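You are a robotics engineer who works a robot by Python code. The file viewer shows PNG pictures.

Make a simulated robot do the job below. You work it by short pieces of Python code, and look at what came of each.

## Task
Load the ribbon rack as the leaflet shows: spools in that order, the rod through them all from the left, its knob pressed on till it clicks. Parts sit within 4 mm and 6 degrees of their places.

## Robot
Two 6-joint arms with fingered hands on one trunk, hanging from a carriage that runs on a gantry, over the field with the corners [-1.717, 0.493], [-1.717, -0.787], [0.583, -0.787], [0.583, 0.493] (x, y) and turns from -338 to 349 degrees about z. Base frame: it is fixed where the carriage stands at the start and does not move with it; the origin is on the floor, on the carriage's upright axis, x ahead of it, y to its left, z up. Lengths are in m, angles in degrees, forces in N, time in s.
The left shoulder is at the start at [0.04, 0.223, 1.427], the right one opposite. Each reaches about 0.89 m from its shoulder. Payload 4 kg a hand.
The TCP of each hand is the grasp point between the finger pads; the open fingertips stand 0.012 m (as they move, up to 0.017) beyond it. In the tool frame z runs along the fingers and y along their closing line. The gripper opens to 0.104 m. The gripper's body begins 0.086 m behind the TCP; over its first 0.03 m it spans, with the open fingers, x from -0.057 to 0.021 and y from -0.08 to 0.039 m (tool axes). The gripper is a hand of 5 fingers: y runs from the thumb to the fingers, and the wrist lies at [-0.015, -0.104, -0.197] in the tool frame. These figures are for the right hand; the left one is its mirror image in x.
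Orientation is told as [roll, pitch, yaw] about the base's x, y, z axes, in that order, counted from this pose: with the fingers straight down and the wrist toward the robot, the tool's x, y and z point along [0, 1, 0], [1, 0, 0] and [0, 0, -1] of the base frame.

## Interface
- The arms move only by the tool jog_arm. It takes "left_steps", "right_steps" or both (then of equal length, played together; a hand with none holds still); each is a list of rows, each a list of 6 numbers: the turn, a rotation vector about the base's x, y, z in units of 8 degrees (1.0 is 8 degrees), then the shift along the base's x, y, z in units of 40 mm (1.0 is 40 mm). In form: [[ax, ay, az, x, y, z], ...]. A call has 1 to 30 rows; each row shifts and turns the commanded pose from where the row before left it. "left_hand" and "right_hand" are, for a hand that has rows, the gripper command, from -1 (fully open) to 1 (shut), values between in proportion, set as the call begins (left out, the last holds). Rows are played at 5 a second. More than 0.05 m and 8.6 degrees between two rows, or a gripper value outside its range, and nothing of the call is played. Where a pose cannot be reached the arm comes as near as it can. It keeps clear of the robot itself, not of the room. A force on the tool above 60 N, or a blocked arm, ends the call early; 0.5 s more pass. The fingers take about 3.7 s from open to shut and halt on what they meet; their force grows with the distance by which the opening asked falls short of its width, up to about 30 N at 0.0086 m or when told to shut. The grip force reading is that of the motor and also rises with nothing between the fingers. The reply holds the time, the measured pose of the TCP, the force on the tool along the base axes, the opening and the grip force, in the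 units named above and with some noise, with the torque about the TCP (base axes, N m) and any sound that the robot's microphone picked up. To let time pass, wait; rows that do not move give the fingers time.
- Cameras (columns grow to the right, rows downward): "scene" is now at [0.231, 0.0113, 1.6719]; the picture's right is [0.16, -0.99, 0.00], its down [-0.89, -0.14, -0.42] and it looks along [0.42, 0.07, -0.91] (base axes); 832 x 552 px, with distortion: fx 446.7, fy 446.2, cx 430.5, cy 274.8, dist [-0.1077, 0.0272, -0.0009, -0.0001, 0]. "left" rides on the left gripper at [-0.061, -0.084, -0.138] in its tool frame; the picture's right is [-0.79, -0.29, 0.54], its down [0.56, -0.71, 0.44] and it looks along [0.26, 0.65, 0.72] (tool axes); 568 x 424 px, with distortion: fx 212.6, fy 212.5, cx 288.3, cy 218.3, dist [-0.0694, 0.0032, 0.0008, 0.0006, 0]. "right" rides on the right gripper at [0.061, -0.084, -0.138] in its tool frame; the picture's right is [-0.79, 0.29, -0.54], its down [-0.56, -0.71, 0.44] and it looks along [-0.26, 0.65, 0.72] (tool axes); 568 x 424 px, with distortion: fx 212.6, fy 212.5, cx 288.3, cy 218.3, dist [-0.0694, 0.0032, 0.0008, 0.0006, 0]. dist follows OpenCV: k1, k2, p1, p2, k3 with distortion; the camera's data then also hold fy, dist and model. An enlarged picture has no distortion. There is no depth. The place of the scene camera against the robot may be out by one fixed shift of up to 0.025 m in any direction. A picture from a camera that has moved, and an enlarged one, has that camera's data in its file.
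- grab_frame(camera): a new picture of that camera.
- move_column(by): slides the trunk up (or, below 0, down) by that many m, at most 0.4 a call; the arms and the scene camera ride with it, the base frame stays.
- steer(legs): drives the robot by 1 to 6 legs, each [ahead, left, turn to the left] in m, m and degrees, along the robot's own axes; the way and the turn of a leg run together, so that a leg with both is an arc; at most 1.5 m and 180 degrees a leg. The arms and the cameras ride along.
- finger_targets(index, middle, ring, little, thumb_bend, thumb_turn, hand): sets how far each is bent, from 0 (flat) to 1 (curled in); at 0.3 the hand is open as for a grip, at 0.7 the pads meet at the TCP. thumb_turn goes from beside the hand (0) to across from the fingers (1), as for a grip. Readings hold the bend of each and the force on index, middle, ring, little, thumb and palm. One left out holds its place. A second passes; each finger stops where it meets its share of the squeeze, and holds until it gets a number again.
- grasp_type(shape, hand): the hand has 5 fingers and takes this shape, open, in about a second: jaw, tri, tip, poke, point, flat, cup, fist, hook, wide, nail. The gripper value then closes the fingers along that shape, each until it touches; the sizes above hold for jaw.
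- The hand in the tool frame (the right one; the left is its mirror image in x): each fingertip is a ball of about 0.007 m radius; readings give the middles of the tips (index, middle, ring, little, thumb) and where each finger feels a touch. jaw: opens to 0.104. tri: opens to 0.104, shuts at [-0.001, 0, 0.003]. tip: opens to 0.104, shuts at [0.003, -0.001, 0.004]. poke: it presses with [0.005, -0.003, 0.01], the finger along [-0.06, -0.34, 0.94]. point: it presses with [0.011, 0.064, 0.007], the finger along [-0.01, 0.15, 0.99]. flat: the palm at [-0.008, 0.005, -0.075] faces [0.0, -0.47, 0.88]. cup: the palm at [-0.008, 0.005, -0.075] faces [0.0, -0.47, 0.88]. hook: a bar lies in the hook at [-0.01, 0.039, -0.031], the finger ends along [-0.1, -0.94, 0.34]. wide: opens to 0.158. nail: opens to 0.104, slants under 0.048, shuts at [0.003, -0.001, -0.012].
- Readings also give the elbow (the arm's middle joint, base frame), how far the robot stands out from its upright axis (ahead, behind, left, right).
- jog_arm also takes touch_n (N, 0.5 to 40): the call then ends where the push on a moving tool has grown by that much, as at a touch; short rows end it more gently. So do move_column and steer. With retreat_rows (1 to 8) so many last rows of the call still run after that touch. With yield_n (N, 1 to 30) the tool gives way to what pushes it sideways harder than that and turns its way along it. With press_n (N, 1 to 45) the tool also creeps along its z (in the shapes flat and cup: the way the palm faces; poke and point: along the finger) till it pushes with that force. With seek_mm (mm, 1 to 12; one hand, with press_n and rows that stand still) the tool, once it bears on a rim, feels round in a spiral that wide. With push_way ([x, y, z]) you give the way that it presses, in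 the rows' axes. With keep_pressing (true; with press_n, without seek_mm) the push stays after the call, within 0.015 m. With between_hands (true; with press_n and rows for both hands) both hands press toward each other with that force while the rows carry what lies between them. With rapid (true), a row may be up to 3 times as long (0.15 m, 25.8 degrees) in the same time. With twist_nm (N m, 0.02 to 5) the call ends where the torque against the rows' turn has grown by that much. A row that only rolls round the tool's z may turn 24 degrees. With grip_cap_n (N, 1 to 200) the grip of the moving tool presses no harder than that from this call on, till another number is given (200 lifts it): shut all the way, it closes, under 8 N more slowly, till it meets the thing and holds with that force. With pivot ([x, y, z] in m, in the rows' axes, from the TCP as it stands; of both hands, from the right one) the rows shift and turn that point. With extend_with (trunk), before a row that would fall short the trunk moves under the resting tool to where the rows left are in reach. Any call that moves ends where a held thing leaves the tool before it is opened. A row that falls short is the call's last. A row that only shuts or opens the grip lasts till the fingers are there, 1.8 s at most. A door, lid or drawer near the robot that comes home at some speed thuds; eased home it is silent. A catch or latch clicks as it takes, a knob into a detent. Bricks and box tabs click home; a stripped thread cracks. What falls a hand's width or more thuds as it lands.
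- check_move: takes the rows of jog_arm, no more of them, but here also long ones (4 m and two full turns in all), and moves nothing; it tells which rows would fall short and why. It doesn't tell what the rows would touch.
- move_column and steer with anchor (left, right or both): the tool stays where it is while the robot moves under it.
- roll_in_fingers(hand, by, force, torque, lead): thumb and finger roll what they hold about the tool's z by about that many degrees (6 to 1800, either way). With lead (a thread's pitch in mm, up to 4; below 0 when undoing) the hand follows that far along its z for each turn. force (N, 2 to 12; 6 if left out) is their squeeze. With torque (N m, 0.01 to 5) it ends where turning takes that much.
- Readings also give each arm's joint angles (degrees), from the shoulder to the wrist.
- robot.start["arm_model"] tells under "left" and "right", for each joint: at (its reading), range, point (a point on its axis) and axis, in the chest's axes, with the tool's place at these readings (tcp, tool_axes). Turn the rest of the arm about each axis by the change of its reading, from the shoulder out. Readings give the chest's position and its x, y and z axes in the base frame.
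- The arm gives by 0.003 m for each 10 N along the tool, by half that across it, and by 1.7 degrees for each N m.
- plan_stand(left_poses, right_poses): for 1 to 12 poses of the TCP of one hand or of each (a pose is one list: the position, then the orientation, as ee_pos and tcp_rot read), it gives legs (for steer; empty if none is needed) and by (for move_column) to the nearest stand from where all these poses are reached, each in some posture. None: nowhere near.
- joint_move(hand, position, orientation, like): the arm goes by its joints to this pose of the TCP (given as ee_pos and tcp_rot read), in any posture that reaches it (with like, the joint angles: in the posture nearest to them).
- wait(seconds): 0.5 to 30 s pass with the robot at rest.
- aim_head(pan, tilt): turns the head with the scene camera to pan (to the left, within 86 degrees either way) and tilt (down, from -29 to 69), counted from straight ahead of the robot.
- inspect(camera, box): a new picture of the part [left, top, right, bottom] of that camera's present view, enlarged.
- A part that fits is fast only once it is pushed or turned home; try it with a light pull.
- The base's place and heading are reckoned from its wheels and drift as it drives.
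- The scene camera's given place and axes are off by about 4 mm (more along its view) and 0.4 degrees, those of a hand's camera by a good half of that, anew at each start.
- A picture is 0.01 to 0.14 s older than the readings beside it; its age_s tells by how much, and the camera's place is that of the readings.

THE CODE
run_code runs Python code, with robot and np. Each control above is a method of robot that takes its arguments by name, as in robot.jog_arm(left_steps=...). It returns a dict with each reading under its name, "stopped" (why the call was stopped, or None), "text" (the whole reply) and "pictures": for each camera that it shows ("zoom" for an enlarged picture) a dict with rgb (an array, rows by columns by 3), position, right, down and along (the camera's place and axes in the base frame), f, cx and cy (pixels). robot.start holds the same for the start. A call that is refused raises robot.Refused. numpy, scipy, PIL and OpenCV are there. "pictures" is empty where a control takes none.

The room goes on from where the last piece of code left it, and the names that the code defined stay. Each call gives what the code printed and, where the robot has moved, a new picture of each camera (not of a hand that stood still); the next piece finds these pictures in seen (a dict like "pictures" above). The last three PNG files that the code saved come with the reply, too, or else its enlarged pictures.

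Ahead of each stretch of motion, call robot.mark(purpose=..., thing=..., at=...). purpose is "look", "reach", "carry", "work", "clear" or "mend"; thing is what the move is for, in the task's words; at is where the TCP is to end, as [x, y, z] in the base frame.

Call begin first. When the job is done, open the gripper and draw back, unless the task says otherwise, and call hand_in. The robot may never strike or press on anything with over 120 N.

Request:
begin()

```text
The code runs in /workdir/runs/start0.
time: 0.0
left_ee_pos: [0.5632, 0.2675, 1.044]
left_tcp_rot: [0.0, 0.0, 0.0]
left_force: [-0.2, 0.4, 0.1]
left_moment: [0.01, 0.01, 0.02]
left_grip_width: 0.1037
left_gripper_force: 0.0
left_shape: jaw
left_bend: [0.3, 0.3, 0.3, 0.3, 0.3, 0.98]
left_finger forces: [0.0, 0.0, 0.0, 0.0, 0.0, 0.1]
left_fingertips: [[-0.0109, 0.0586, 0.0031], [0.0106, 0.0593, 0.0041], [0.0311, 0.0592, -0.0004], [0.0548, 0.0553, -0.018], [0.0007, -0.0591, 0.0022]]
left_joint angles: [18.4, -0.7, 0.0, 102.3, -0.6, -83.7, -0.1]
left_elbow: [0.1763, 0.2205, 1.109]
right_ee_pos: [0.5443, -0.3009, 1.0871]
right_tcp_rot: [0.0, 0.0, 0.0]
right_force: [0.5, 0.1, -0.7]
right_moment: [0.0, -0.01, 0.01]
right_grip_width: 0.1038
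right_gripper_force: 0.2
right_shape: jaw
right_bend: [0.3, 0.3, 0.3, 0.3, 0.3, 0.98]
right_finger forces: [0.0, 0.0, 0.0, 0.1, 0.0, 0.0]
right_fingertips: [[0.0118, 0.0582, 0.0033], [-0.0097, 0.0593, 0.0039], [-0.0303, 0.0588, 0.0], [-0.0548, 0.0554, -0.0179], [-0.0006, -0.0585, 0.0017]]
right_joint angles: [18.8, 6.9, 0.0, 110.3, 6.5, -92.0, 2.4]
right_elbow: [0.1774, -0.265, 1.1164]
trunk travel left (down, up): [-0.6, 0.2]
robot x, y, heading: [-0.001, 0.0017, -0.2]
stands out: [0.639, 0.094, 0.329, 0.365]
chest position: [0.0007, -0.0, 1.4267]
chest axes: [[1.0, 0.0, 0.0], [0.0, 1.0, 0.0], [0.0, 0.0, 1.0]]
head pan, tilt: [9.1, 65.0]
at 0 s; pictures: scene, right, left
```

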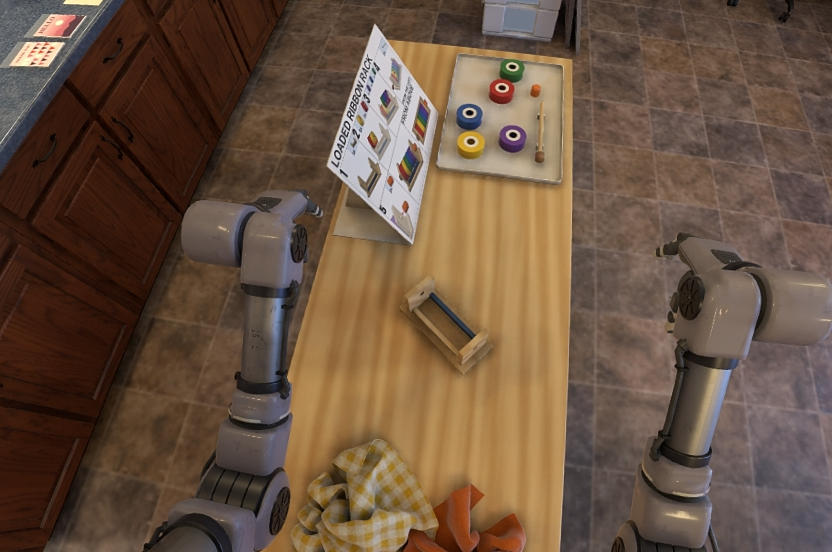

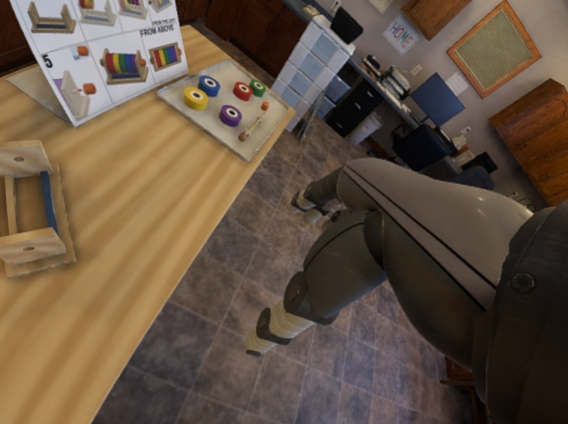

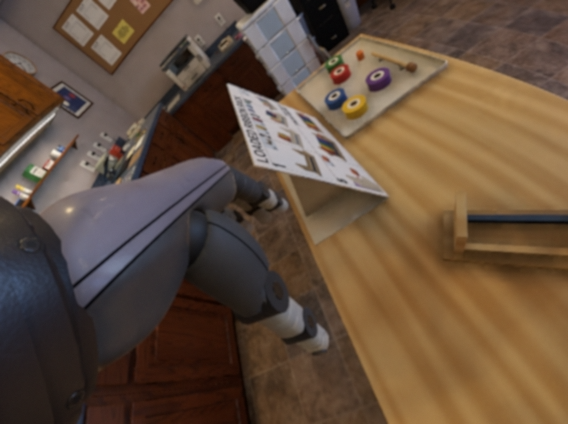

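```python
from PIL import Image
print(robot.start.keys())
print(robot.start['arm_model'])
r=robot.inspect(camera='scene',box=[320,15,450,250])
print(r['text'])
z=r['pictures']['zoom'];print({k:v for k,v in z.items() if k!='rgb'}, z['rgb'].shape)
Image.fromarray(z['rgb']).save('a.png')
r=robot.inspect(camera='scene',box=[430,45,580,195])
Image.fromarray(r['pictures']['zoom']['rgb']).save('b.png')
r=robot.inspect(camera='scene',box=[385,265,505,385])
Image.fromarray(r['pictures']['zoom']['rgb']).save('c.png')
```

```text
dict_keys(['stopped', 'text', 'time', 'left_ee_pos', 'left_tcp_rot', 'left_force', 'left_moment', 'left_grip_width', 'left_gripper_force', 'left_shape', 'left_bend', 'left_finger forces', 'left_fingertips', 'left_joint angles', 'left_elbow', 'right_ee_pos', 'right_tcp_rot', 'right_force', 'right_moment', 'right_grip_width', 'right_gripper_force', 'right_shape', 'right_bend', 'right_finger forces', 'right_fingertips', 'right_joint angles', 'right_elbow', 'trunk travel left (down, up)', 'robot x, y, heading', 'stands out', 'chest position', 'chest axes', 'head pan, tilt', 'pictures', 'arm_model'])
{'left': {'at': [18.4, -0.66, 0.0, 102.33, -0.63, -83.71, -0.14], 'range': [[-66.0, 170.0], [-23.0, 147.0], [0.0, 0.0], [2.0, 144.0], [-164.0, 164.0], [-115.0, 115.0], [-172.0, 172.0]], 'point': [[0.04, 0.1524, 0.0], [0.04, 0.223, 0.0], [0.0726, 0.2218, -0.0979], [0.1773, 0.219, -0.3169], [0.2777, 0.2189, -0.2925], [0.4582, 0.282, -0.1853], [0.4913, 0.282, -0.2292]], 'axis': [[0.0, -1.0, 0.0], [0.9489, 0.0, 0.3156], [0.0, 0.0, 0.0], [-0.0036, -0.9999, 0.011], [-0.8596, -0.0025, -0.5109], [0.002, -1.0, 0.0015], [-0.602, 0.0, 0.7985]], 'slides': [False, False, False, False, False, False, False], 'tcp': [0.5626, 0.267, -0.3825], 'tool_axes': [[0.0, 1.0, 0.0], [1.0, 0.0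, 0.0002], [0.0002, 0.0, -1.0]]}, 'right': {'at': [18.79, 6.85, 0.0, 110.33, 6.51, -92.0, 2.37], 'range': [[-66.0, 170.0], [-23.0, 147.0], [0.0, 0.0], [2.0, 144.0], [-164.0, 164.0], [-115.0, 115.0], [-172.0, 172.0]], 'point': [[0.04, -0.1523, 0.0], [0.04, -0.223, 0.0], [0.073, -0.2353, -0.097], [0.1787, -0.264, -0.3137], [0.2745, -0.2633, -0.2748], [0.4397, -0.3171, -0.1412], [0.4728, -0.3171, -0.1852]], 'axis': [[0.0, -1.0, 0.0], [-0.9467, 0.0, -0.3221], [0.0, 0.0, 0.0], [-0.0384, -0.9929, 0.1129], [0.7766, 0.0415, 0.6287], [0.0331, -0.9991, 0.025], [0.6017, 0.0, -0.7987]], 'slides': [False, False, False, False, False, False, False], 'tcp': [0.5441, -0.3022, -0.3385], 'tool_axes': [[0.0, 1.0, -0.0001], [1.0, 0.0, -0.0001], [-0.0001, -0.0001, -1.0]]}}
2.24 times; it has an f, cx and cy of its own
{'position': array([0.231 , 0.0113, 1.6719]), 'right': array([ 0.1582, -0.9874,  0.    ]), 'down': array([-0.8946, -0.1433, -0.4232]), 'along': array([ 0.4179,  0.0669, -0.906 ]), 'f': 999.2, 'cx': 522.1, 'cy': 605.9, 'age_s': 0.105} (550, 832, 3)
at 0 s; pictures: a.png, b.png, c.png
```

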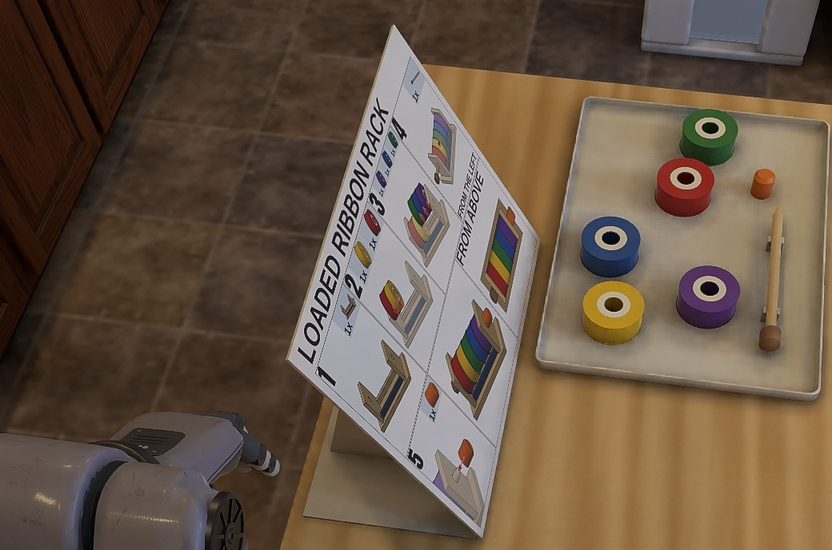

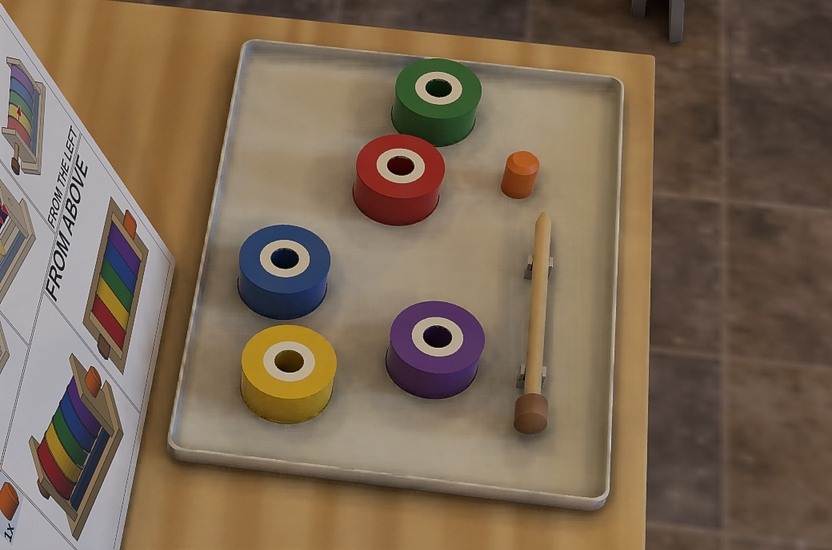

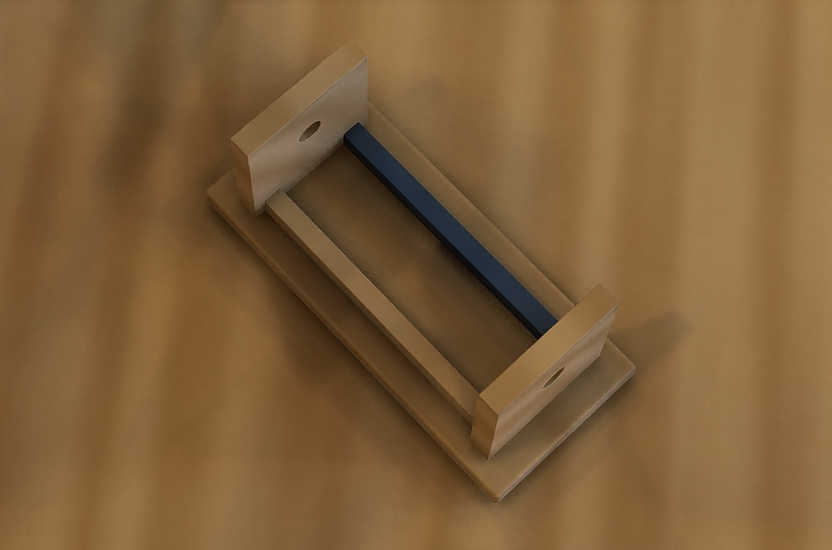

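```python
import cv2
def zoom(cam,box,name=None):
    r=robot.inspect(camera=cam,box=box); z=r['pictures']['zoom']
    if name: Image.fromarray(z['rgb']).save(name)
    return z
def ray(p,u,v):
    if 'dist' in p and p['dist'] is not None:
        K=np.array([[p['f'],0,p['cx']],[0,p.get('fy',p['f']),p['cy']],[0,0,1.]])
        x,y=cv2.undistortPoints(np.array([[[u,v]]],float),K,np.array(p['dist'],float))[0,0]
    else:
        x,y=(u-p['cx'])/p['f'],(v-p['cy'])/p['f']
    d=np.array(p['along'])+x*np.array(p['right'])+y*np.array(p['down'])
    return np.array(p['position']),d/np.linalg.norm(d)
def proj(p,P):
    P=np.atleast_2d(P)-np.array(p['position'])
    c=np.stack([P@p['right'],P@p['down'],P@p['along']],1)
    x,y=c[:,0]/c[:,2],c[:,1]/c[:,2]
    if 'dist' in p and p['dist'] is not None:
        k1,k2,p1,p2,k3=p['dist'];r2=x*x+y*y;s=1+k1*r2+k2*r2**2+k3*r2**3
        x,y=x*s+2*p1*x*y+p2*(r2+2*x*x),y*s+p1*(r2+2*y*y)+2*p2*x*y
    return np.stack([p['cx']+p['f']*x,p['cy']+p.get('fy',p['f'])*y],1)
def atz(p,u,v,z):
    o,d=ray(p,u,v);return o+d*(z-o[2])/d[2]
def tri(obs):
    A=np.zeros((3,3));b=np.zeros(3);R=[]
    for p,u,v in obs:
        o,d=ray(p,u,v);M=np.eye(3)-np.outer(d,d);A+=M;b+=M@o;R.append((o,M))
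    X=np.linalg.solve(A,b);return X,[round(float(np.linalg.norm(M@(X-o))),4) for o,M in R]
S0=robot.start['pictures']
for k in S0: print(k,{a:b for a,b in S0[k].items() if a!='rgb'})
z1=zoom('right',[20,0,200,130],'a.png')
z2=zoom('scene',[340,130,445,250],'b.png')
z3=zoom('scene',[340,40,445,160],'c.png')
```

```text
scene {'position': array([0.231 , 0.0113, 1.6719]), 'right': array([ 0.1582, -0.9874,  0.    ]), 'down': array([-0.8946, -0.1433, -0.4232]), 'along': array([ 0.4179,  0.0669, -0.906 ]), 'f': 446.7, 'cx': 430.5, 'cy': 274.8, 'fy': 446.2, 'dist': array([-1.077e-01,  2.720e-02, -9.000e-04, -1.000e-04,  0.000e+00]), 'model': 'radial', 'age_s': 0.105}
right {'position': array([ 0.4598, -0.2403,  1.2264]), 'right': array([ 0.2878, -0.7896,  0.5419]), 'down': array([-0.7053, -0.5576, -0.4378]), 'along': array([ 0.6479, -0.2561, -0.7174]), 'f': 212.6, 'cx': 288.3, 'cy': 218.3, 'fy': 212.5, 'dist': array([-0.0694,  0.0032,  0.0008,  0.0006,  0.    ]), 'model': 'radial', 'age_s': 0.102}
left {'position': array([0.4785, 0.2052, 1.1836]), 'right': array([-0.2885, -0.7896, -0.5416]), 'down': array([-0.7052,  0.5579, -0.4375]), 'along': array([ 0.6476,  0.2558, -0.7178]), 'f': 212.6, 'cx': 288.3, 'cy': 218.3, 'fy': 212.5, 'dist': array([-0.0694,  0.0032,  0.0008,  0.0006,  0.    ]), 'model': 'radial', 'age_s': 0.096}
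at 0 s; pictures: a.png, b.png, c.png
```

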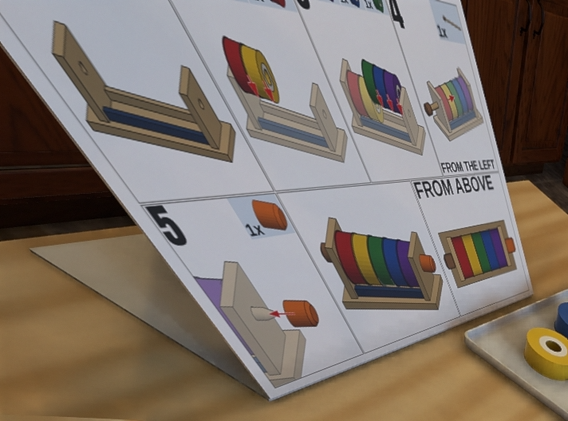

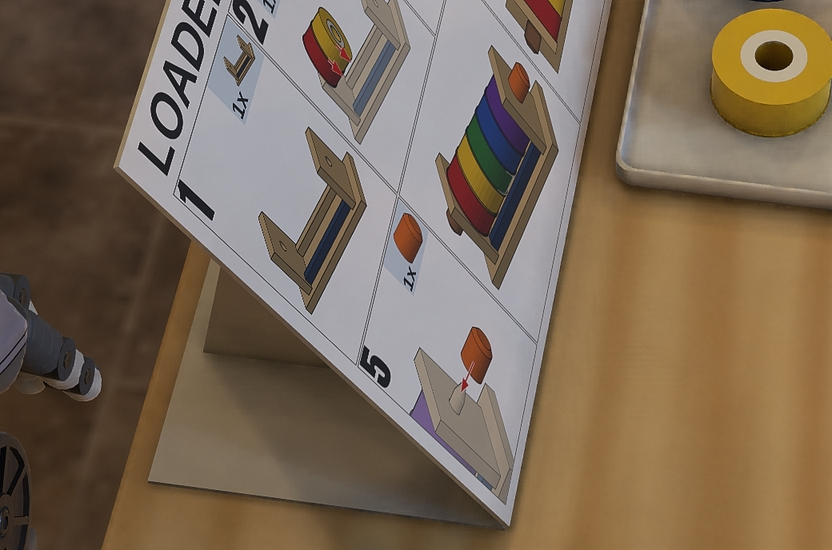

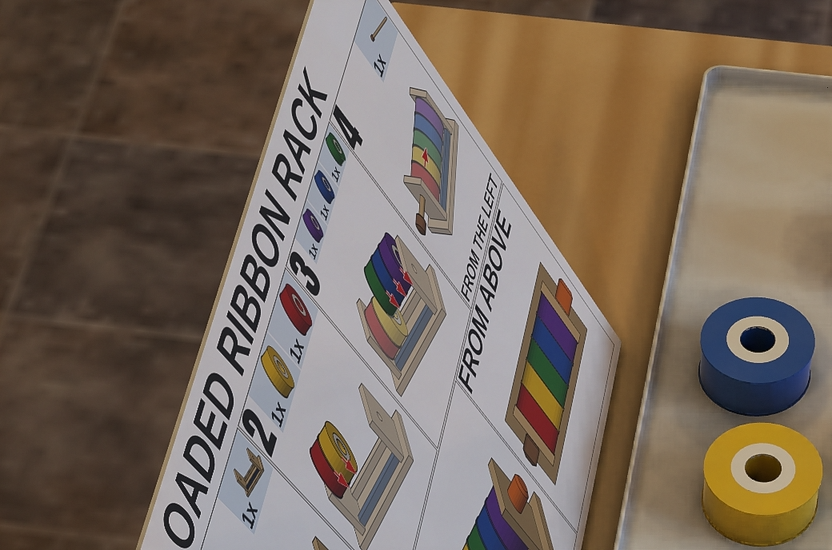

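```python
zs=zoom('scene',[395,272,500,378],'a.png')
zr=zoom('right',[0,130,150,290],'b.png')
zl=zoom('left',[425,175,568,285],'c.png')
for z in (zs,zr,zl): print(z['rgb'].shape,z['f'])
```

```text
(550, 832, 3) 2296.2
(421, 568, 3) 458.9
(421, 568, 3) 637.9
at 0 s; pictures: a.png, b.png, c.png
```

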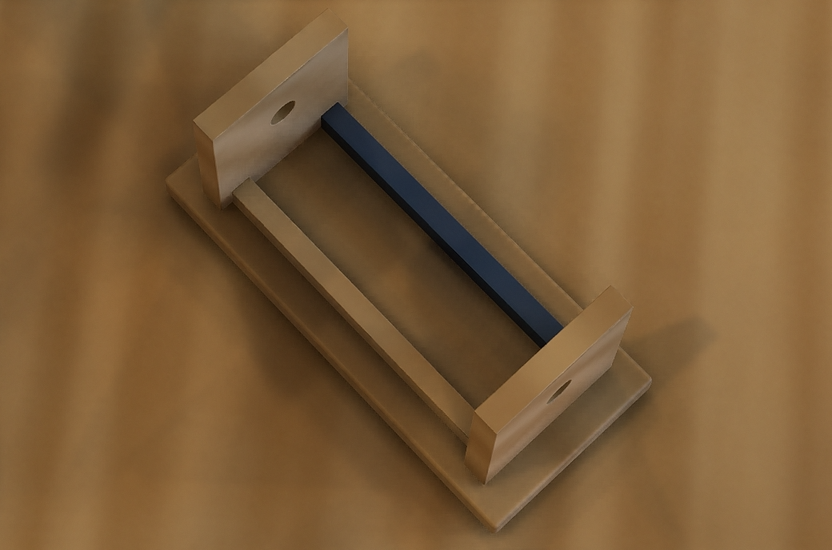

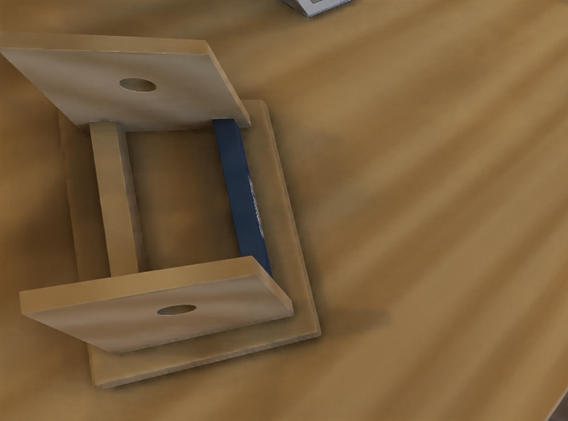

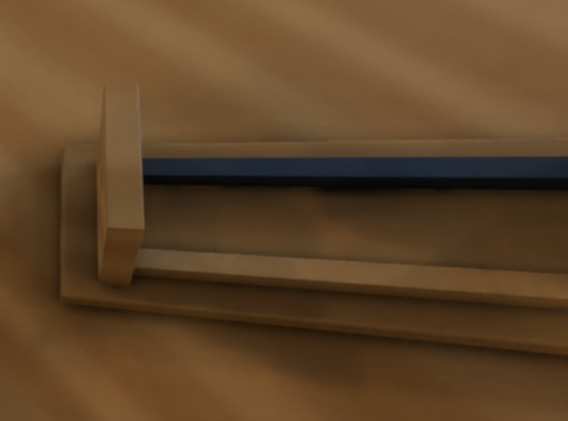

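```python
np.set_printoptions(precision=4,suppress=True,linewidth=150)
pts={'far fo':[(zs,331,9),(zr,206,40),(zl,105,84)],
'far fi':[(zs,349,28),(zr,209,54),(zl,139,83)],
'far bi':[(zs,212,139),(zl,144,229)],
'far bo':[(zs,194,120),(zl,107,228)],
'far fo hh':[(zr,206,40),(zl,105,84)],
'far fi hh':[(zr,209,54),(zl,139,83)],
'near fi':[(zs,612,285),(zr,252,256)],
'near fo':[(zs,633,307),(zr,257,273)],
'near bo':[(zs,496,433),(zr,21,313)],
'near bi':[(zs,474,410),(zr,20,292)],
'hole far i':[(zs,283,112),(zr,138,85)],
'hole near o':[(zs,560,390),(zr,176,310)],
'base nf':[(zs,651,380),(zr,320,332)],
'base nb':[(zs,498,528),(zr,95,385)],
'base fb':[(zs,166,181),(zl,62,297)],
'rail back top far inner':[(zs,248,178),(zr,117,122),(zl,140,249)],
'rail back top far outer':[(zs,233,192),(zr,90,123),(zl,136,266)],
'rail blue top far outer':[(zs,338,102),(zr,234,119),(zl,143,158)],
'rail blue top far inner':[(zs,322,115),(zr,213,119),(zl,143,174)],
}
for k,v in pts.items(): print(k,*tri(v))
ts=zoom('scene',[440,50,570,185],'a.png')
tr=zoom('right',[160,55,295,160],'b.png')
tl=zoom('left',[300,35,445,140],'c.png')
```

```text
far fo [0.6222 0.0677 0.8537] [0.0108, 0.0044, 0.0065]
far fi [0.6149 0.059  0.8536] [0.0107, 0.0046, 0.0062]
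far bi [0.5561 0.1047 0.8581] [0.0083, 0.0083]
far bo [0.5636 0.1133 0.8561] [0.0083, 0.0083]
far fo hh [0.6267 0.0655 0.8562] [0.001, 0.001]
far fi hh [0.6193 0.0566 0.8562] [0.0007, 0.0007]
near fi [ 0.5262 -0.0506  0.8376] [0.0053, 0.0053]
near fo [ 0.5195 -0.0594  0.836 ] [0.0055, 0.0055]
near bo [ 0.4615 -0.0139  0.8383] [0.0048, 0.0048]
near bi [ 0.4688 -0.0048  0.8379] [0.0047, 0.0047]
hole far i [0.5882 0.0865 0.8129] [0.0064, 0.0064]
hole near o [ 0.4902 -0.0372  0.8081] [0.0047, 0.0047]
base nf [ 0.5181 -0.0771  0.7495] [0.0051, 0.0051]
base nb [ 0.4453 -0.0218  0.7571] [0.0049, 0.0049]
base fb [0.5681 0.1297 0.7714] [0.0085, 0.0085]
rail back top far inner [0.5707 0.0923 0.7876] [0.011, 0.0051, 0.0065]
rail back top far outer [0.5639 0.0985 0.7867] [0.0105, 0.0039, 0.0069]
rail blue top far outer [0.608  0.0601 0.7913] [0.0108, 0.0056, 0.0058]
rail blue top far inner [0.6009 0.066  0.7916] [0.0105, 0.0053, 0.0057]
at 0 s; pictures: a.png, b.png, c.png
```

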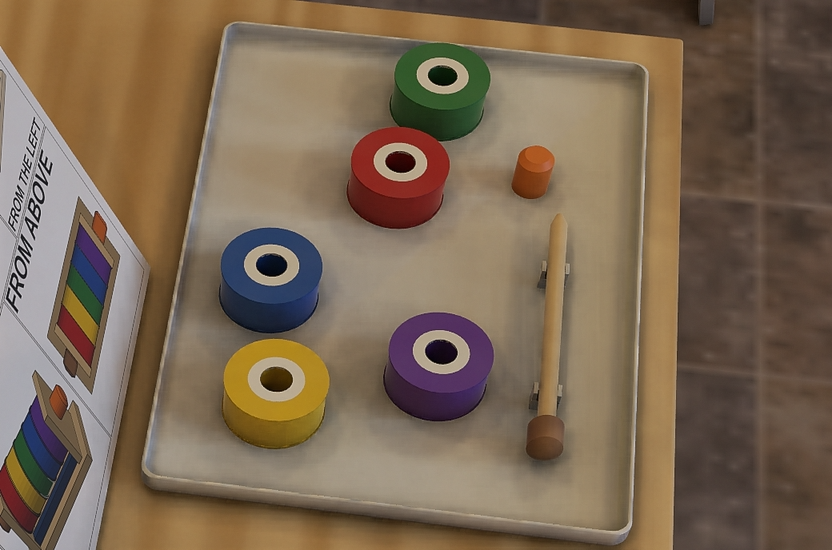

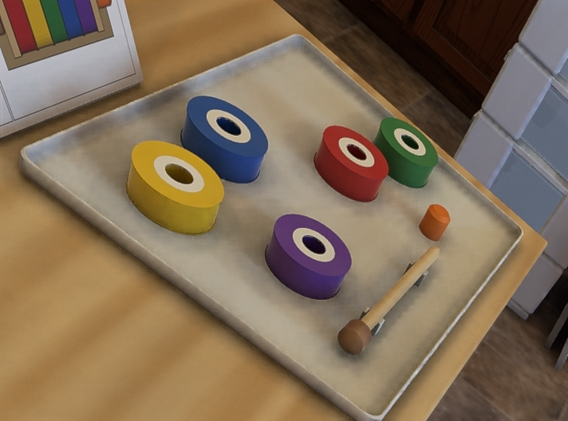

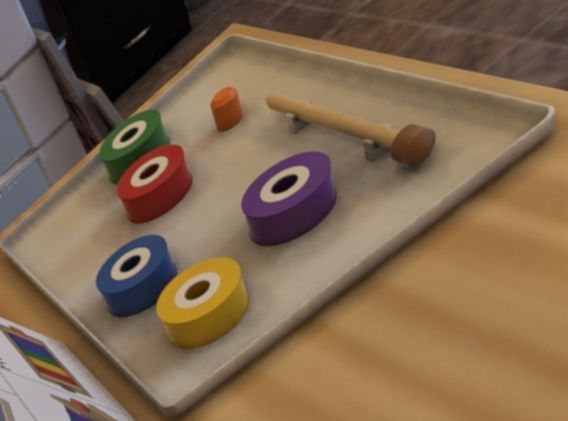

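```python
from scipy.optimize import least_squares
from scipy.spatial.transform import Rotation as Rot
for z in (zs,ts): z['cam']='scene'
for z in (zr,tr): z['cam']='right'
for z in (zl,tl): z['cam']='left'
P={k:v for k,v in pts.items() if 'hh' not in k}
P.update({'yellow':[(ts,276,379),(tr,179,174),(tl,198,290.5)],
'blue':[(ts,271,264.5),(tr,229,126.5),(tl,131,264)],
'red':[(ts,400.5,161.5),(tr,356.5,152),(tl,150,171.5)],
'green':[(ts,442.5,75.5),(tr,410,142),(tl,129,135.5)],
'purple':[(ts,441,351.5),(tr,314,245),(tl,285,184)],
'knob':[(ts,536,155),(tr,439,212),(tl,224,95)],
'rodtip':[(ts,558,213),(tr,437,248),(tl,267,101)],
'tablecorner':[(ts,683,40),(tr,547,243),(tl,235,23)],
})
cams=['scene','right','left']
def corr(p,c):
    # c: 6 params in camera frame (shift, rotvec)
    Rm=np.stack([p['right'],p['down'],p['along']],1)
    R2=Rm@Rot.from_rotvec(c[3:]).as_matrix()
    q=dict(p);q['position']=np.array(p['position'])+Rm@c[:3];q['right'],q['down'],q['along']=R2.T
    return q
names=list(P)
def res(x):
    C=dict(zip(cams,x[:18].reshape(3,6)));X=x[18:].reshape(-1,3);r=[]
    for n,Xi in zip(names,X):
        for p,u,v in P[n]:
            r+=list((proj(corr(p,C[p['cam']]),Xi)[0]-[u,v])/(1.5 if p['cam']=='scene' else 1.0))
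    r+=list(C['scene'][:3]/0.015)+list(C['scene'][3:]/0.005)
    for k in ('left','right'): r+=list(C[k][:3]/0.002)+list(C[k][3:]/0.004)
    d=dict(zip(names,X))
    zz=np.array([d[k][2] for k in ('yellow','blue','red','green','purple')]);r+=list((zz-zz.mean())/0.0005)
    zz=np.array([d[k][2] for k in names if k[:4] in('far ','near')]);r+=list((zz-zz.mean())/0.0005)
    return np.array(r)
x0=np.r_[np.zeros(18),np.concatenate([tri(P[n])[0] for n in names])]
s=least_squares(res,x0,loss='soft_l1')
CAL=dict(zip(cams,s.x[:18].reshape(3,6)));print(CAL, np.abs(s.fun).max(), np.sqrt((s.fun**2).mean()))
X=dict(zip(names,s.x[18:].reshape(-1,3)))
for k in X: print(k,X[k])
print(corr(zs,CAL['scene'])['position']-zs['position'])
```

```text
{'scene': array([ 0.0057, -0.0123, -0.0048,  0.0014,  0.0018,  0.0027]), 'right': array([ 0.0004, -0.0008, -0.0005, -0.0014, -0.001 ,  0.001 ]), 'left': array([ 0.0008,  0.0007,  0.0004, -0.0028, -0.0036,  0.0005])} 3.1590958228642116 0.7357702754526645
far fo [0.6267 0.0671 0.8553]
far fi [0.6193 0.0581 0.8552]
far bi [0.5642 0.1026 0.8553]
far bo [0.5714 0.1117 0.8551]
near fi [ 0.5284 -0.0563  0.8554]
near fo [ 0.5217 -0.0652  0.8553]
near bo [ 0.4656 -0.0203  0.8554]
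near bi [ 0.4728 -0.0116  0.8552]
hole far i [0.591  0.0798 0.8263]
hole near o [ 0.4932 -0.0435  0.8281]
base nf [ 0.5195 -0.0826  0.7742]
base nb [ 0.4496 -0.0284  0.7783]
base fb [0.5754 0.1282 0.7709]
rail back top far inner [0.5745 0.0905 0.7908]
rail back top far outer [0.5677 0.0975 0.7904]
rail blue top far outer [0.6121 0.0584 0.7933]
rail blue top far inner [0.6049 0.0644 0.7938]
yellow [1.0401 0.0271 0.7983]
blue [1.1403 0.0419 0.7983]
red [ 1.2515 -0.037   0.7985]
green [ 1.3439 -0.0596  0.7984]
purple [ 1.0806 -0.0788  0.7983]
knob [ 1.2709 -0.1321  0.7983]
rodtip [ 1.2341 -0.1524  0.7841]
tablecorner [ 1.4504 -0.2414  0.7663]
[ 0.0099 -0.0042  0.0096]
at 0 s; pictures: none, as the robot has not moved
```

```python
def zc(cam,box,name=None):
    z=zoom(cam,box,name);z['cam']=cam;return z
def C(p): return corr(p,CAL[p['cam']])
k1=zc('scene',[515,78,560,168],'a.png')
k2=zc('left',[350,42,422,95],'b.png')
k3=zc('right',[215,95,280,148],'c.png')
print(k1['f'],k2['f'],k3['f'],ts['f'])
c=C(ts)
for n,(a,b) in {'yellow':((223,373),(329.5,381)),'purple':((389,348),(494,354)),'blue':((221,261),(323,267))}.items():
    print(n,np.linalg.norm(atz(c,*a,0.7983)-atz(c,*b,0.7983)))
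```

```text
2593.7 1364.0 1573.4 1718.4
yellow 0.07052545125332219
purple 0.06983563775157779
blue 0.07000679662213243
at 0 s; pictures: a.png, b.png, c.png
```

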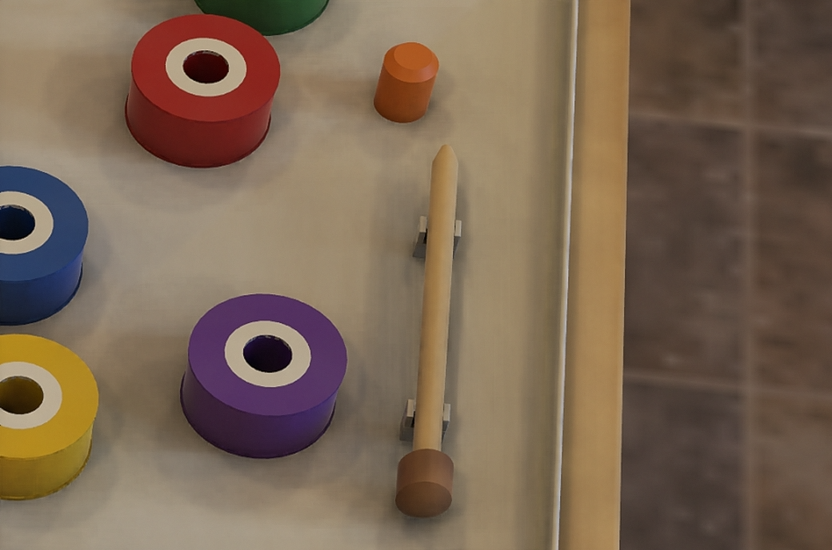

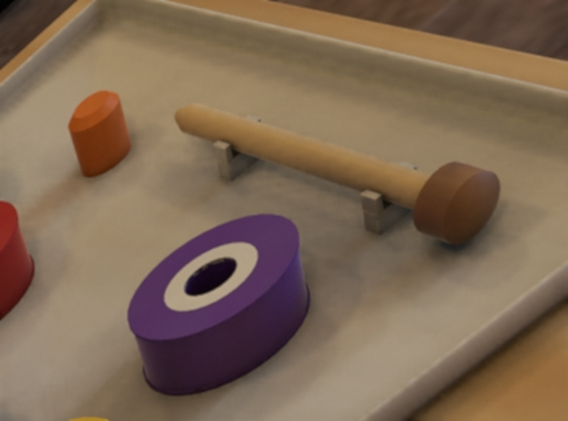

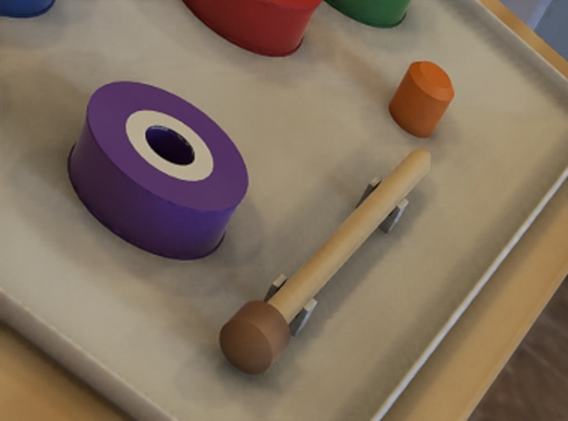

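```python
def circle(c,ax,r,n=60):
    ax=np.array(ax,float);ax/=np.linalg.norm(ax)
    a=np.cross(ax,[0,0,1.]) if abs(ax[2])<.9 else np.cross(ax,[1.,0,0]);a/=np.linalg.norm(a);b=np.cross(ax,a)
    t=np.linspace(0,2*np.pi,n)[:,None];return np.array(c)+r*(np.cos(t)*a+np.sin(t)*b)
def overlay(p,curves,name,scale=1,col=(0,255,255),cal=True):
    im=np.ascontiguousarray(p['rgb']).copy()
    if scale!=1: im=cv2.resize(im,None,fx=scale,fy=scale,interpolation=cv2.INTER_CUBIC)
    q=C(p) if cal else p
    for cv in curves:
        cv=np.atleast_2d(cv)
        if ((cv-q['position'])@q['along']).min()<0.01: continue
        uv=(proj(q,cv)+.5)*scale-.5
        if np.abs(uv).max()>2e4: continue
        if len(uv)==1: cv2.circle(im,tuple(int(a) for a in np.round(uv[0]*16)),32,(255,0,255),-1,cv2.LINE_AA,4)
        else: cv2.polylines(im,[np.round(uv*16).astype(np.int32)],False,col,1,cv2.LINE_AA,4)
    if name: Image.fromarray(im).save(name)
    return im
tip,e=tri([(C(k1),445.5,145),(C(k2),177,114),(C(k3),428,152)]);print(tip,e)
hd,e=tri([(C(k1),424.5,483),(C(k2),456,203),(C(k3),255,337)]);print(hd,e)
d=(tip-hd)/np.linalg.norm(tip-hd);print(d,np.linalg.norm(tip-hd))
cur=[]
for n in ('purple','red'):
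    cur+=[circle(X[n],[0,0,1],.035),circle(X[n]-[0,0,.028],[0,0,1],.035),circle(X[n],[0,0,1],.011)]
K=X['knob'];cur+=[circle(K,[0,0,1],.011),circle(K-[0,0,.004],[0,0,1],.013),circle(K-[0,0,.028],[0,0,1],.013)]
cur+=[circle(hd+d*.01,d,.0125),circle(hd-d*.01,d,.0125),circle(hd+d*.1,d,.006),tip]
for p,n in ((k1,'a.png'),(k2,'b.png'),(k3,'c.png')): overlay(p,cur,n,1.5)
```

```text
[ 1.2332 -0.1531  0.7854] [0.0005, 0.0003, 0.0003]
[ 1.031  -0.1533  0.7843] [0.0005, 0.0005, 0.0004]
[1.     0.0013 0.0057] 0.20216224161583032
at 0 s; pictures: a.png, b.png, c.png
```

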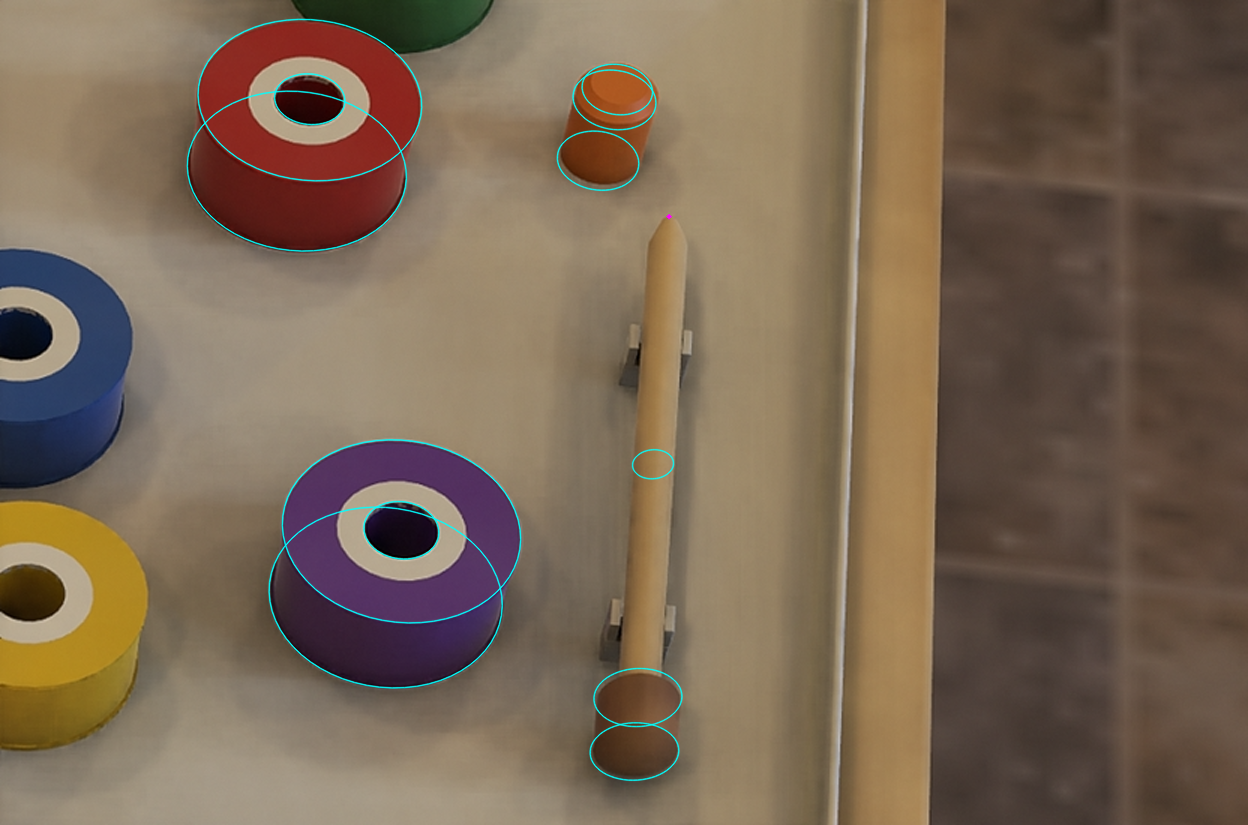

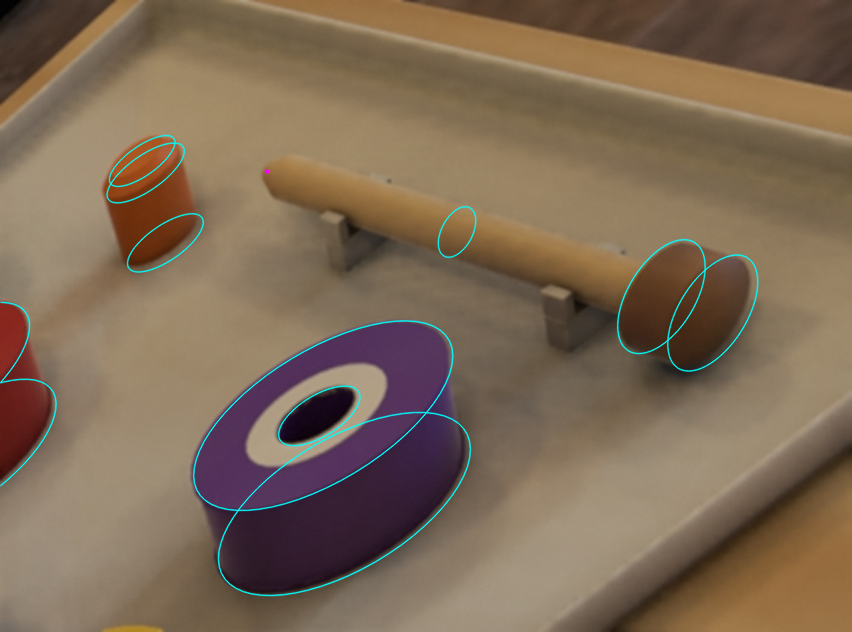

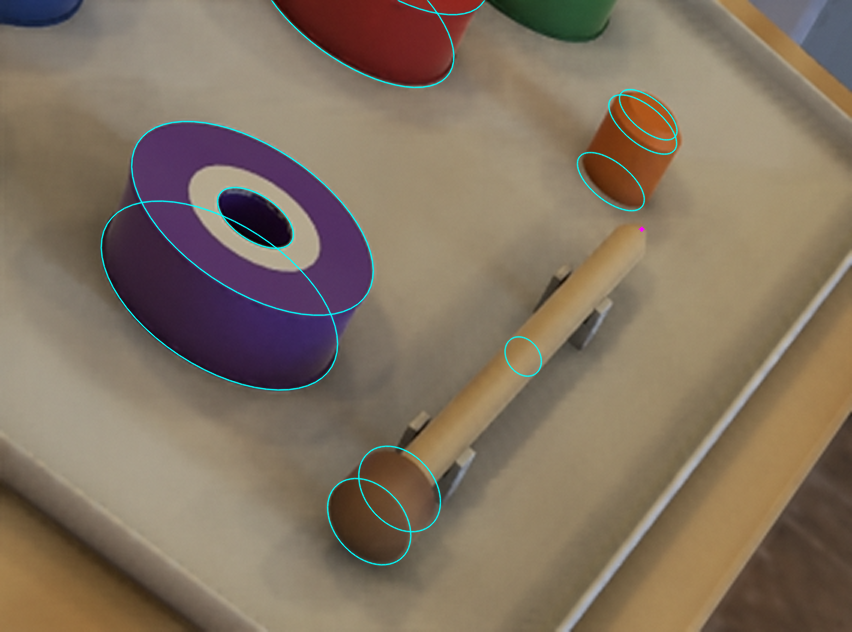

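```python
UP=np.array([0,0,1.])
def box_edges(o,ax,lo,hi):
    c=lambda i,j,k:o+ax[0]*(lo[0],hi[0])[i]+ax[1]*(lo[1],hi[1])[j]+ax[2]*(lo[2],hi[2])[k]
    E=[]
    for i in (0,1):
        for j in (0,1):
            for a,b in ((c(0,i,j),c(1,i,j)),(c(i,0,j),c(i,1,j)),(c(i,j,0),c(i,j,1))): E.append(np.linspace(a,b,8))
    return E
RK=dict(L=.073,t=.012,w=.0355,top=.8553,hz=.827,hr=.007,base=.775,rail=.793,ri=.020,ro=.030)
def rack_curves(c,hd,R=RK):
    u=np.array([np.cos(hd),np.sin(hd),0]);n=np.array([u[1],-u[0],0]);o=np.array([c[0],c[1],0]);ax=(u,n,UP)
    E=[]
    for s in (1,-1):
        E+=box_edges(o,ax,(s*R['L'],-R['w'],R['base']),(s*(R['L']+R['t']),R['w'],R['top']))
        E+=[circle(o+u*s*R['L']+UP*R['hz'],u,R['hr']),circle(o+u*s*(R['L']+R['t'])+UP*R['hz'],u,R['hr'])]
        E+=box_edges(o,ax,(-R['L'],s*R['ri'],R['rail']-.01),(R['L'],s*R['ro'],R['rail']))
    E+=box_edges(o,ax,(-.1,-.045,R['base']-.008),(.1,.045,R['base']))
    return E
far=np.mean([X[k] for k in X if k.startswith('far ')],0);near=np.mean([X[k] for k in X if k.startswith('near')],0)
rc=(far+near)/2;rh=np.arctan2(*(far-near)[1::-1]);print(rc,np.degrees(rh),np.linalg.norm(far-near))
for p,n in ((zs,'a.png'),(zr,'b.png'),(zl,'c.png')): overlay(p,rack_curves(rc,rh),n,1.5)
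for k in S0: S0[k]['cam']=k
s_,r_,l_=C(S0['scene']),C(S0['right']),C(S0['left'])
print('leaf top near',tri([(s_,327,165),(l_,254,168)]))
print('leaf top far',tri([(s_,374,24),(l_,227,83)]))
print('leaf bot near',tri([(s_,413,243),(l_,388,196),(r_,76,125)]))
print('leaf bot far',atz(s_,437,112,.767))
print('cloth',atz(s_,380,437,.78),atz(s_,475,485,.8),atz(s_,522,520,.8))
print('table',atz(s_,572,180,.765),atz(s_,562,550,.765),atz(s_,290,380,.765),atz(s_,392,41,.765))
print('tray',atz(s_,437,165,.78),atz(s_,562,182,.78),atz(s_,563,63,.78),atz(s_,458,54,.78))
```

```text
[0.5463 0.0233 0.8553] 51.42583951956342 0.1576320215385218
leaf top near (array([0.7399, 0.2817, 1.0227]), [0.0011, 0.0011])
leaf top far (array([1.1407, 0.2766, 1.0362]), [0.0011, 0.0011])
leaf bot near (array([0.7375, 0.1269, 0.7711]), [0.0011, 0.0008, 0.0007])
leaf bot far [1.1602 0.1326 0.767 ]
cloth [0.3011 0.1148 0.78  ] [ 0.243  -0.0752  0.8   ] [ 0.196  -0.1658  0.8   ]
table [ 0.9866 -0.2431  0.765 ] [ 0.1528 -0.2506  0.765 ] [0.3821 0.3234 0.765 ] [1.4437 0.317  0.765 ]
tray [0.9652 0.1036 0.78  ] [ 0.9637 -0.2137  0.78  ] [ 1.4114 -0.2108  0.78  ] [1.3948 0.1041 0.78  ]
at 0 s; pictures: a.png, b.png, c.png
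```

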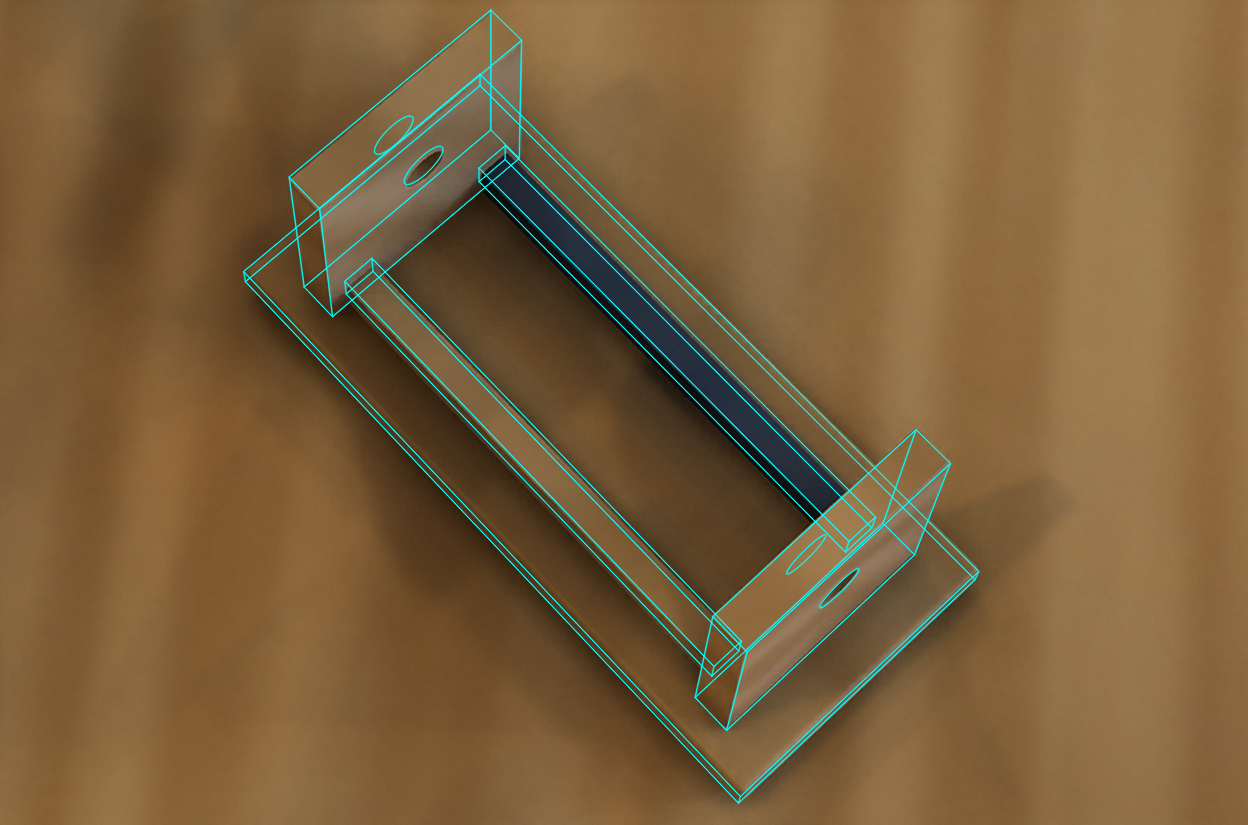

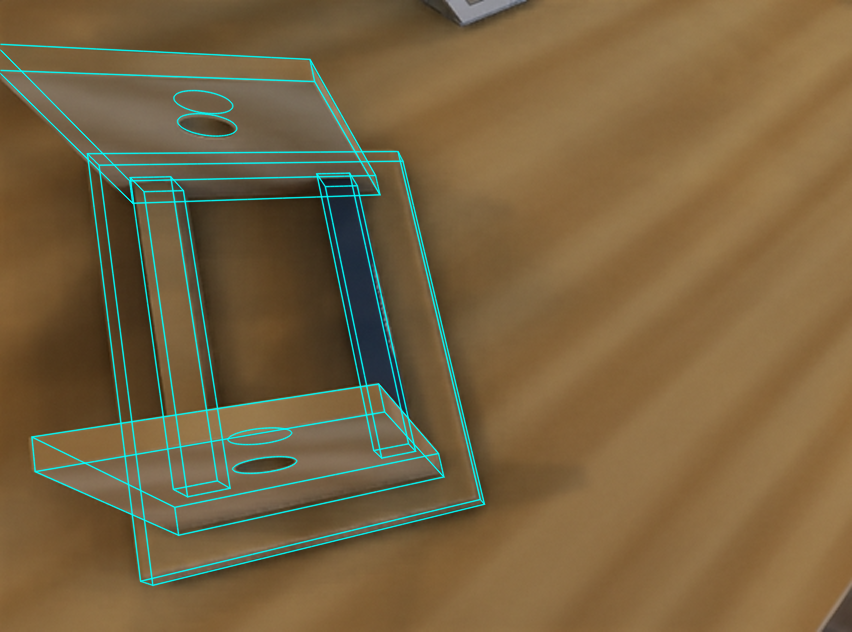

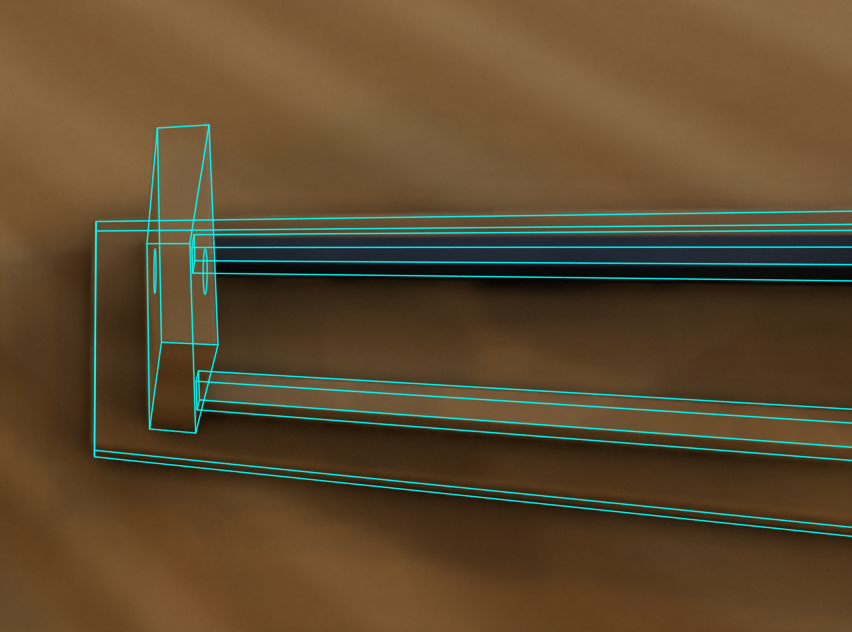

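```python
h1=zc('right',[225,140,420,370],'a.png')
h2=zc('scene',[640,220,780,350],'b.png')
h3=zc('scene',[230,170,340,260],'c.png')
AM=robot.start['arm_model']
R0=np.array([[0,1,0],[1,0,0],[0,0,-1.]]).T
def rpy2R(r): return Rot.from_euler('xyz',r,degrees=True).as_matrix()@R0
def R2rpy(R): return Rot.from_matrix(R@R0.T).as_euler('xyz',degrees=True)
def rod(ax,a):
    x,y,z=ax;K=np.array([[0,-z,y],[z,0,-x],[-y,x,0]]);return np.eye(3)+np.sin(a)*K+(1-np.cos(a))*K@K
J=[0,1,3,4,5,6]
MM={}
for h in AM:
    m=AM[h];ax=np.array(m['axis'])[J];ax/=np.linalg.norm(ax,axis=1)[:,None]
    MM[h]=dict(at=np.array(m['at'])[J],rg=np.array(m['range'])[J],pt=np.array(m['point'])[J],ax=ax,tcp=np.array(m['tcp']),R=Rot.from_matrix(np.array(m['tool_axes']).T).as_matrix())
def fk(h,q):
    m=MM[h];R=np.eye(3);t=np.zeros(3);ps=[];axs=[]
    for i in range(6):
        p=R@m['pt'][i]+t;a=R@m['ax'][i];ps.append(p);axs.append(a)
        Q=rod(a,np.radians(q[i]-m['at'][i]));R=Q@R;t=Q@(t-p)+p
    return R@m['tcp']+t,R@m['R'],np.array(ps),np.array(axs)
def ik(h,p,R,q0,it=60):
    q=np.array(q0,float);rg=MM[h]['rg']
    for k in range(it):
        pp,RR,ps,axs=fk(h,q)
        e=np.r_[p-pp,0.25*Rot.from_matrix(R@RR.T).as_rotvec()]
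        if np.linalg.norm(e)<1e-4: break
        Jm=np.vstack([np.cross(axs,pp-ps).T,0.25*axs.T])
        dq=np.degrees(np.linalg.solve(Jm.T@Jm+1e-4*np.eye(6),Jm.T@e));mx=np.abs(dq).max()
        if mx>20: dq*=20/mx
        q=np.clip(q+dq,rg[:,0],rg[:,1])
    return q,np.linalg.norm(e)
def Rz(d): return rod(UP,np.radians(d))
def ikw(h,p,R,stand,q0,it=60):
    Q=Rz(stand[2]);o=np.array([stand[0],stand[1],stand[3]])
    return ik(h,Q.T@(p-o),Q.T@R,q0,it)
for h in MM: print(h,MM[h]['R'].T@(MM[h]['pt'][4]-MM[h]['tcp']),MM[h]['R'].T@MM[h]['ax'][5])
```

```text
left [ 0.015  -0.1044 -0.1972] [ 0.     -0.6018 -0.7986]
right [-0.0149 -0.1044 -0.1973] [0.0001 0.6018 0.7987]
at 0 s; pictures: a.png, b.png, c.png
```

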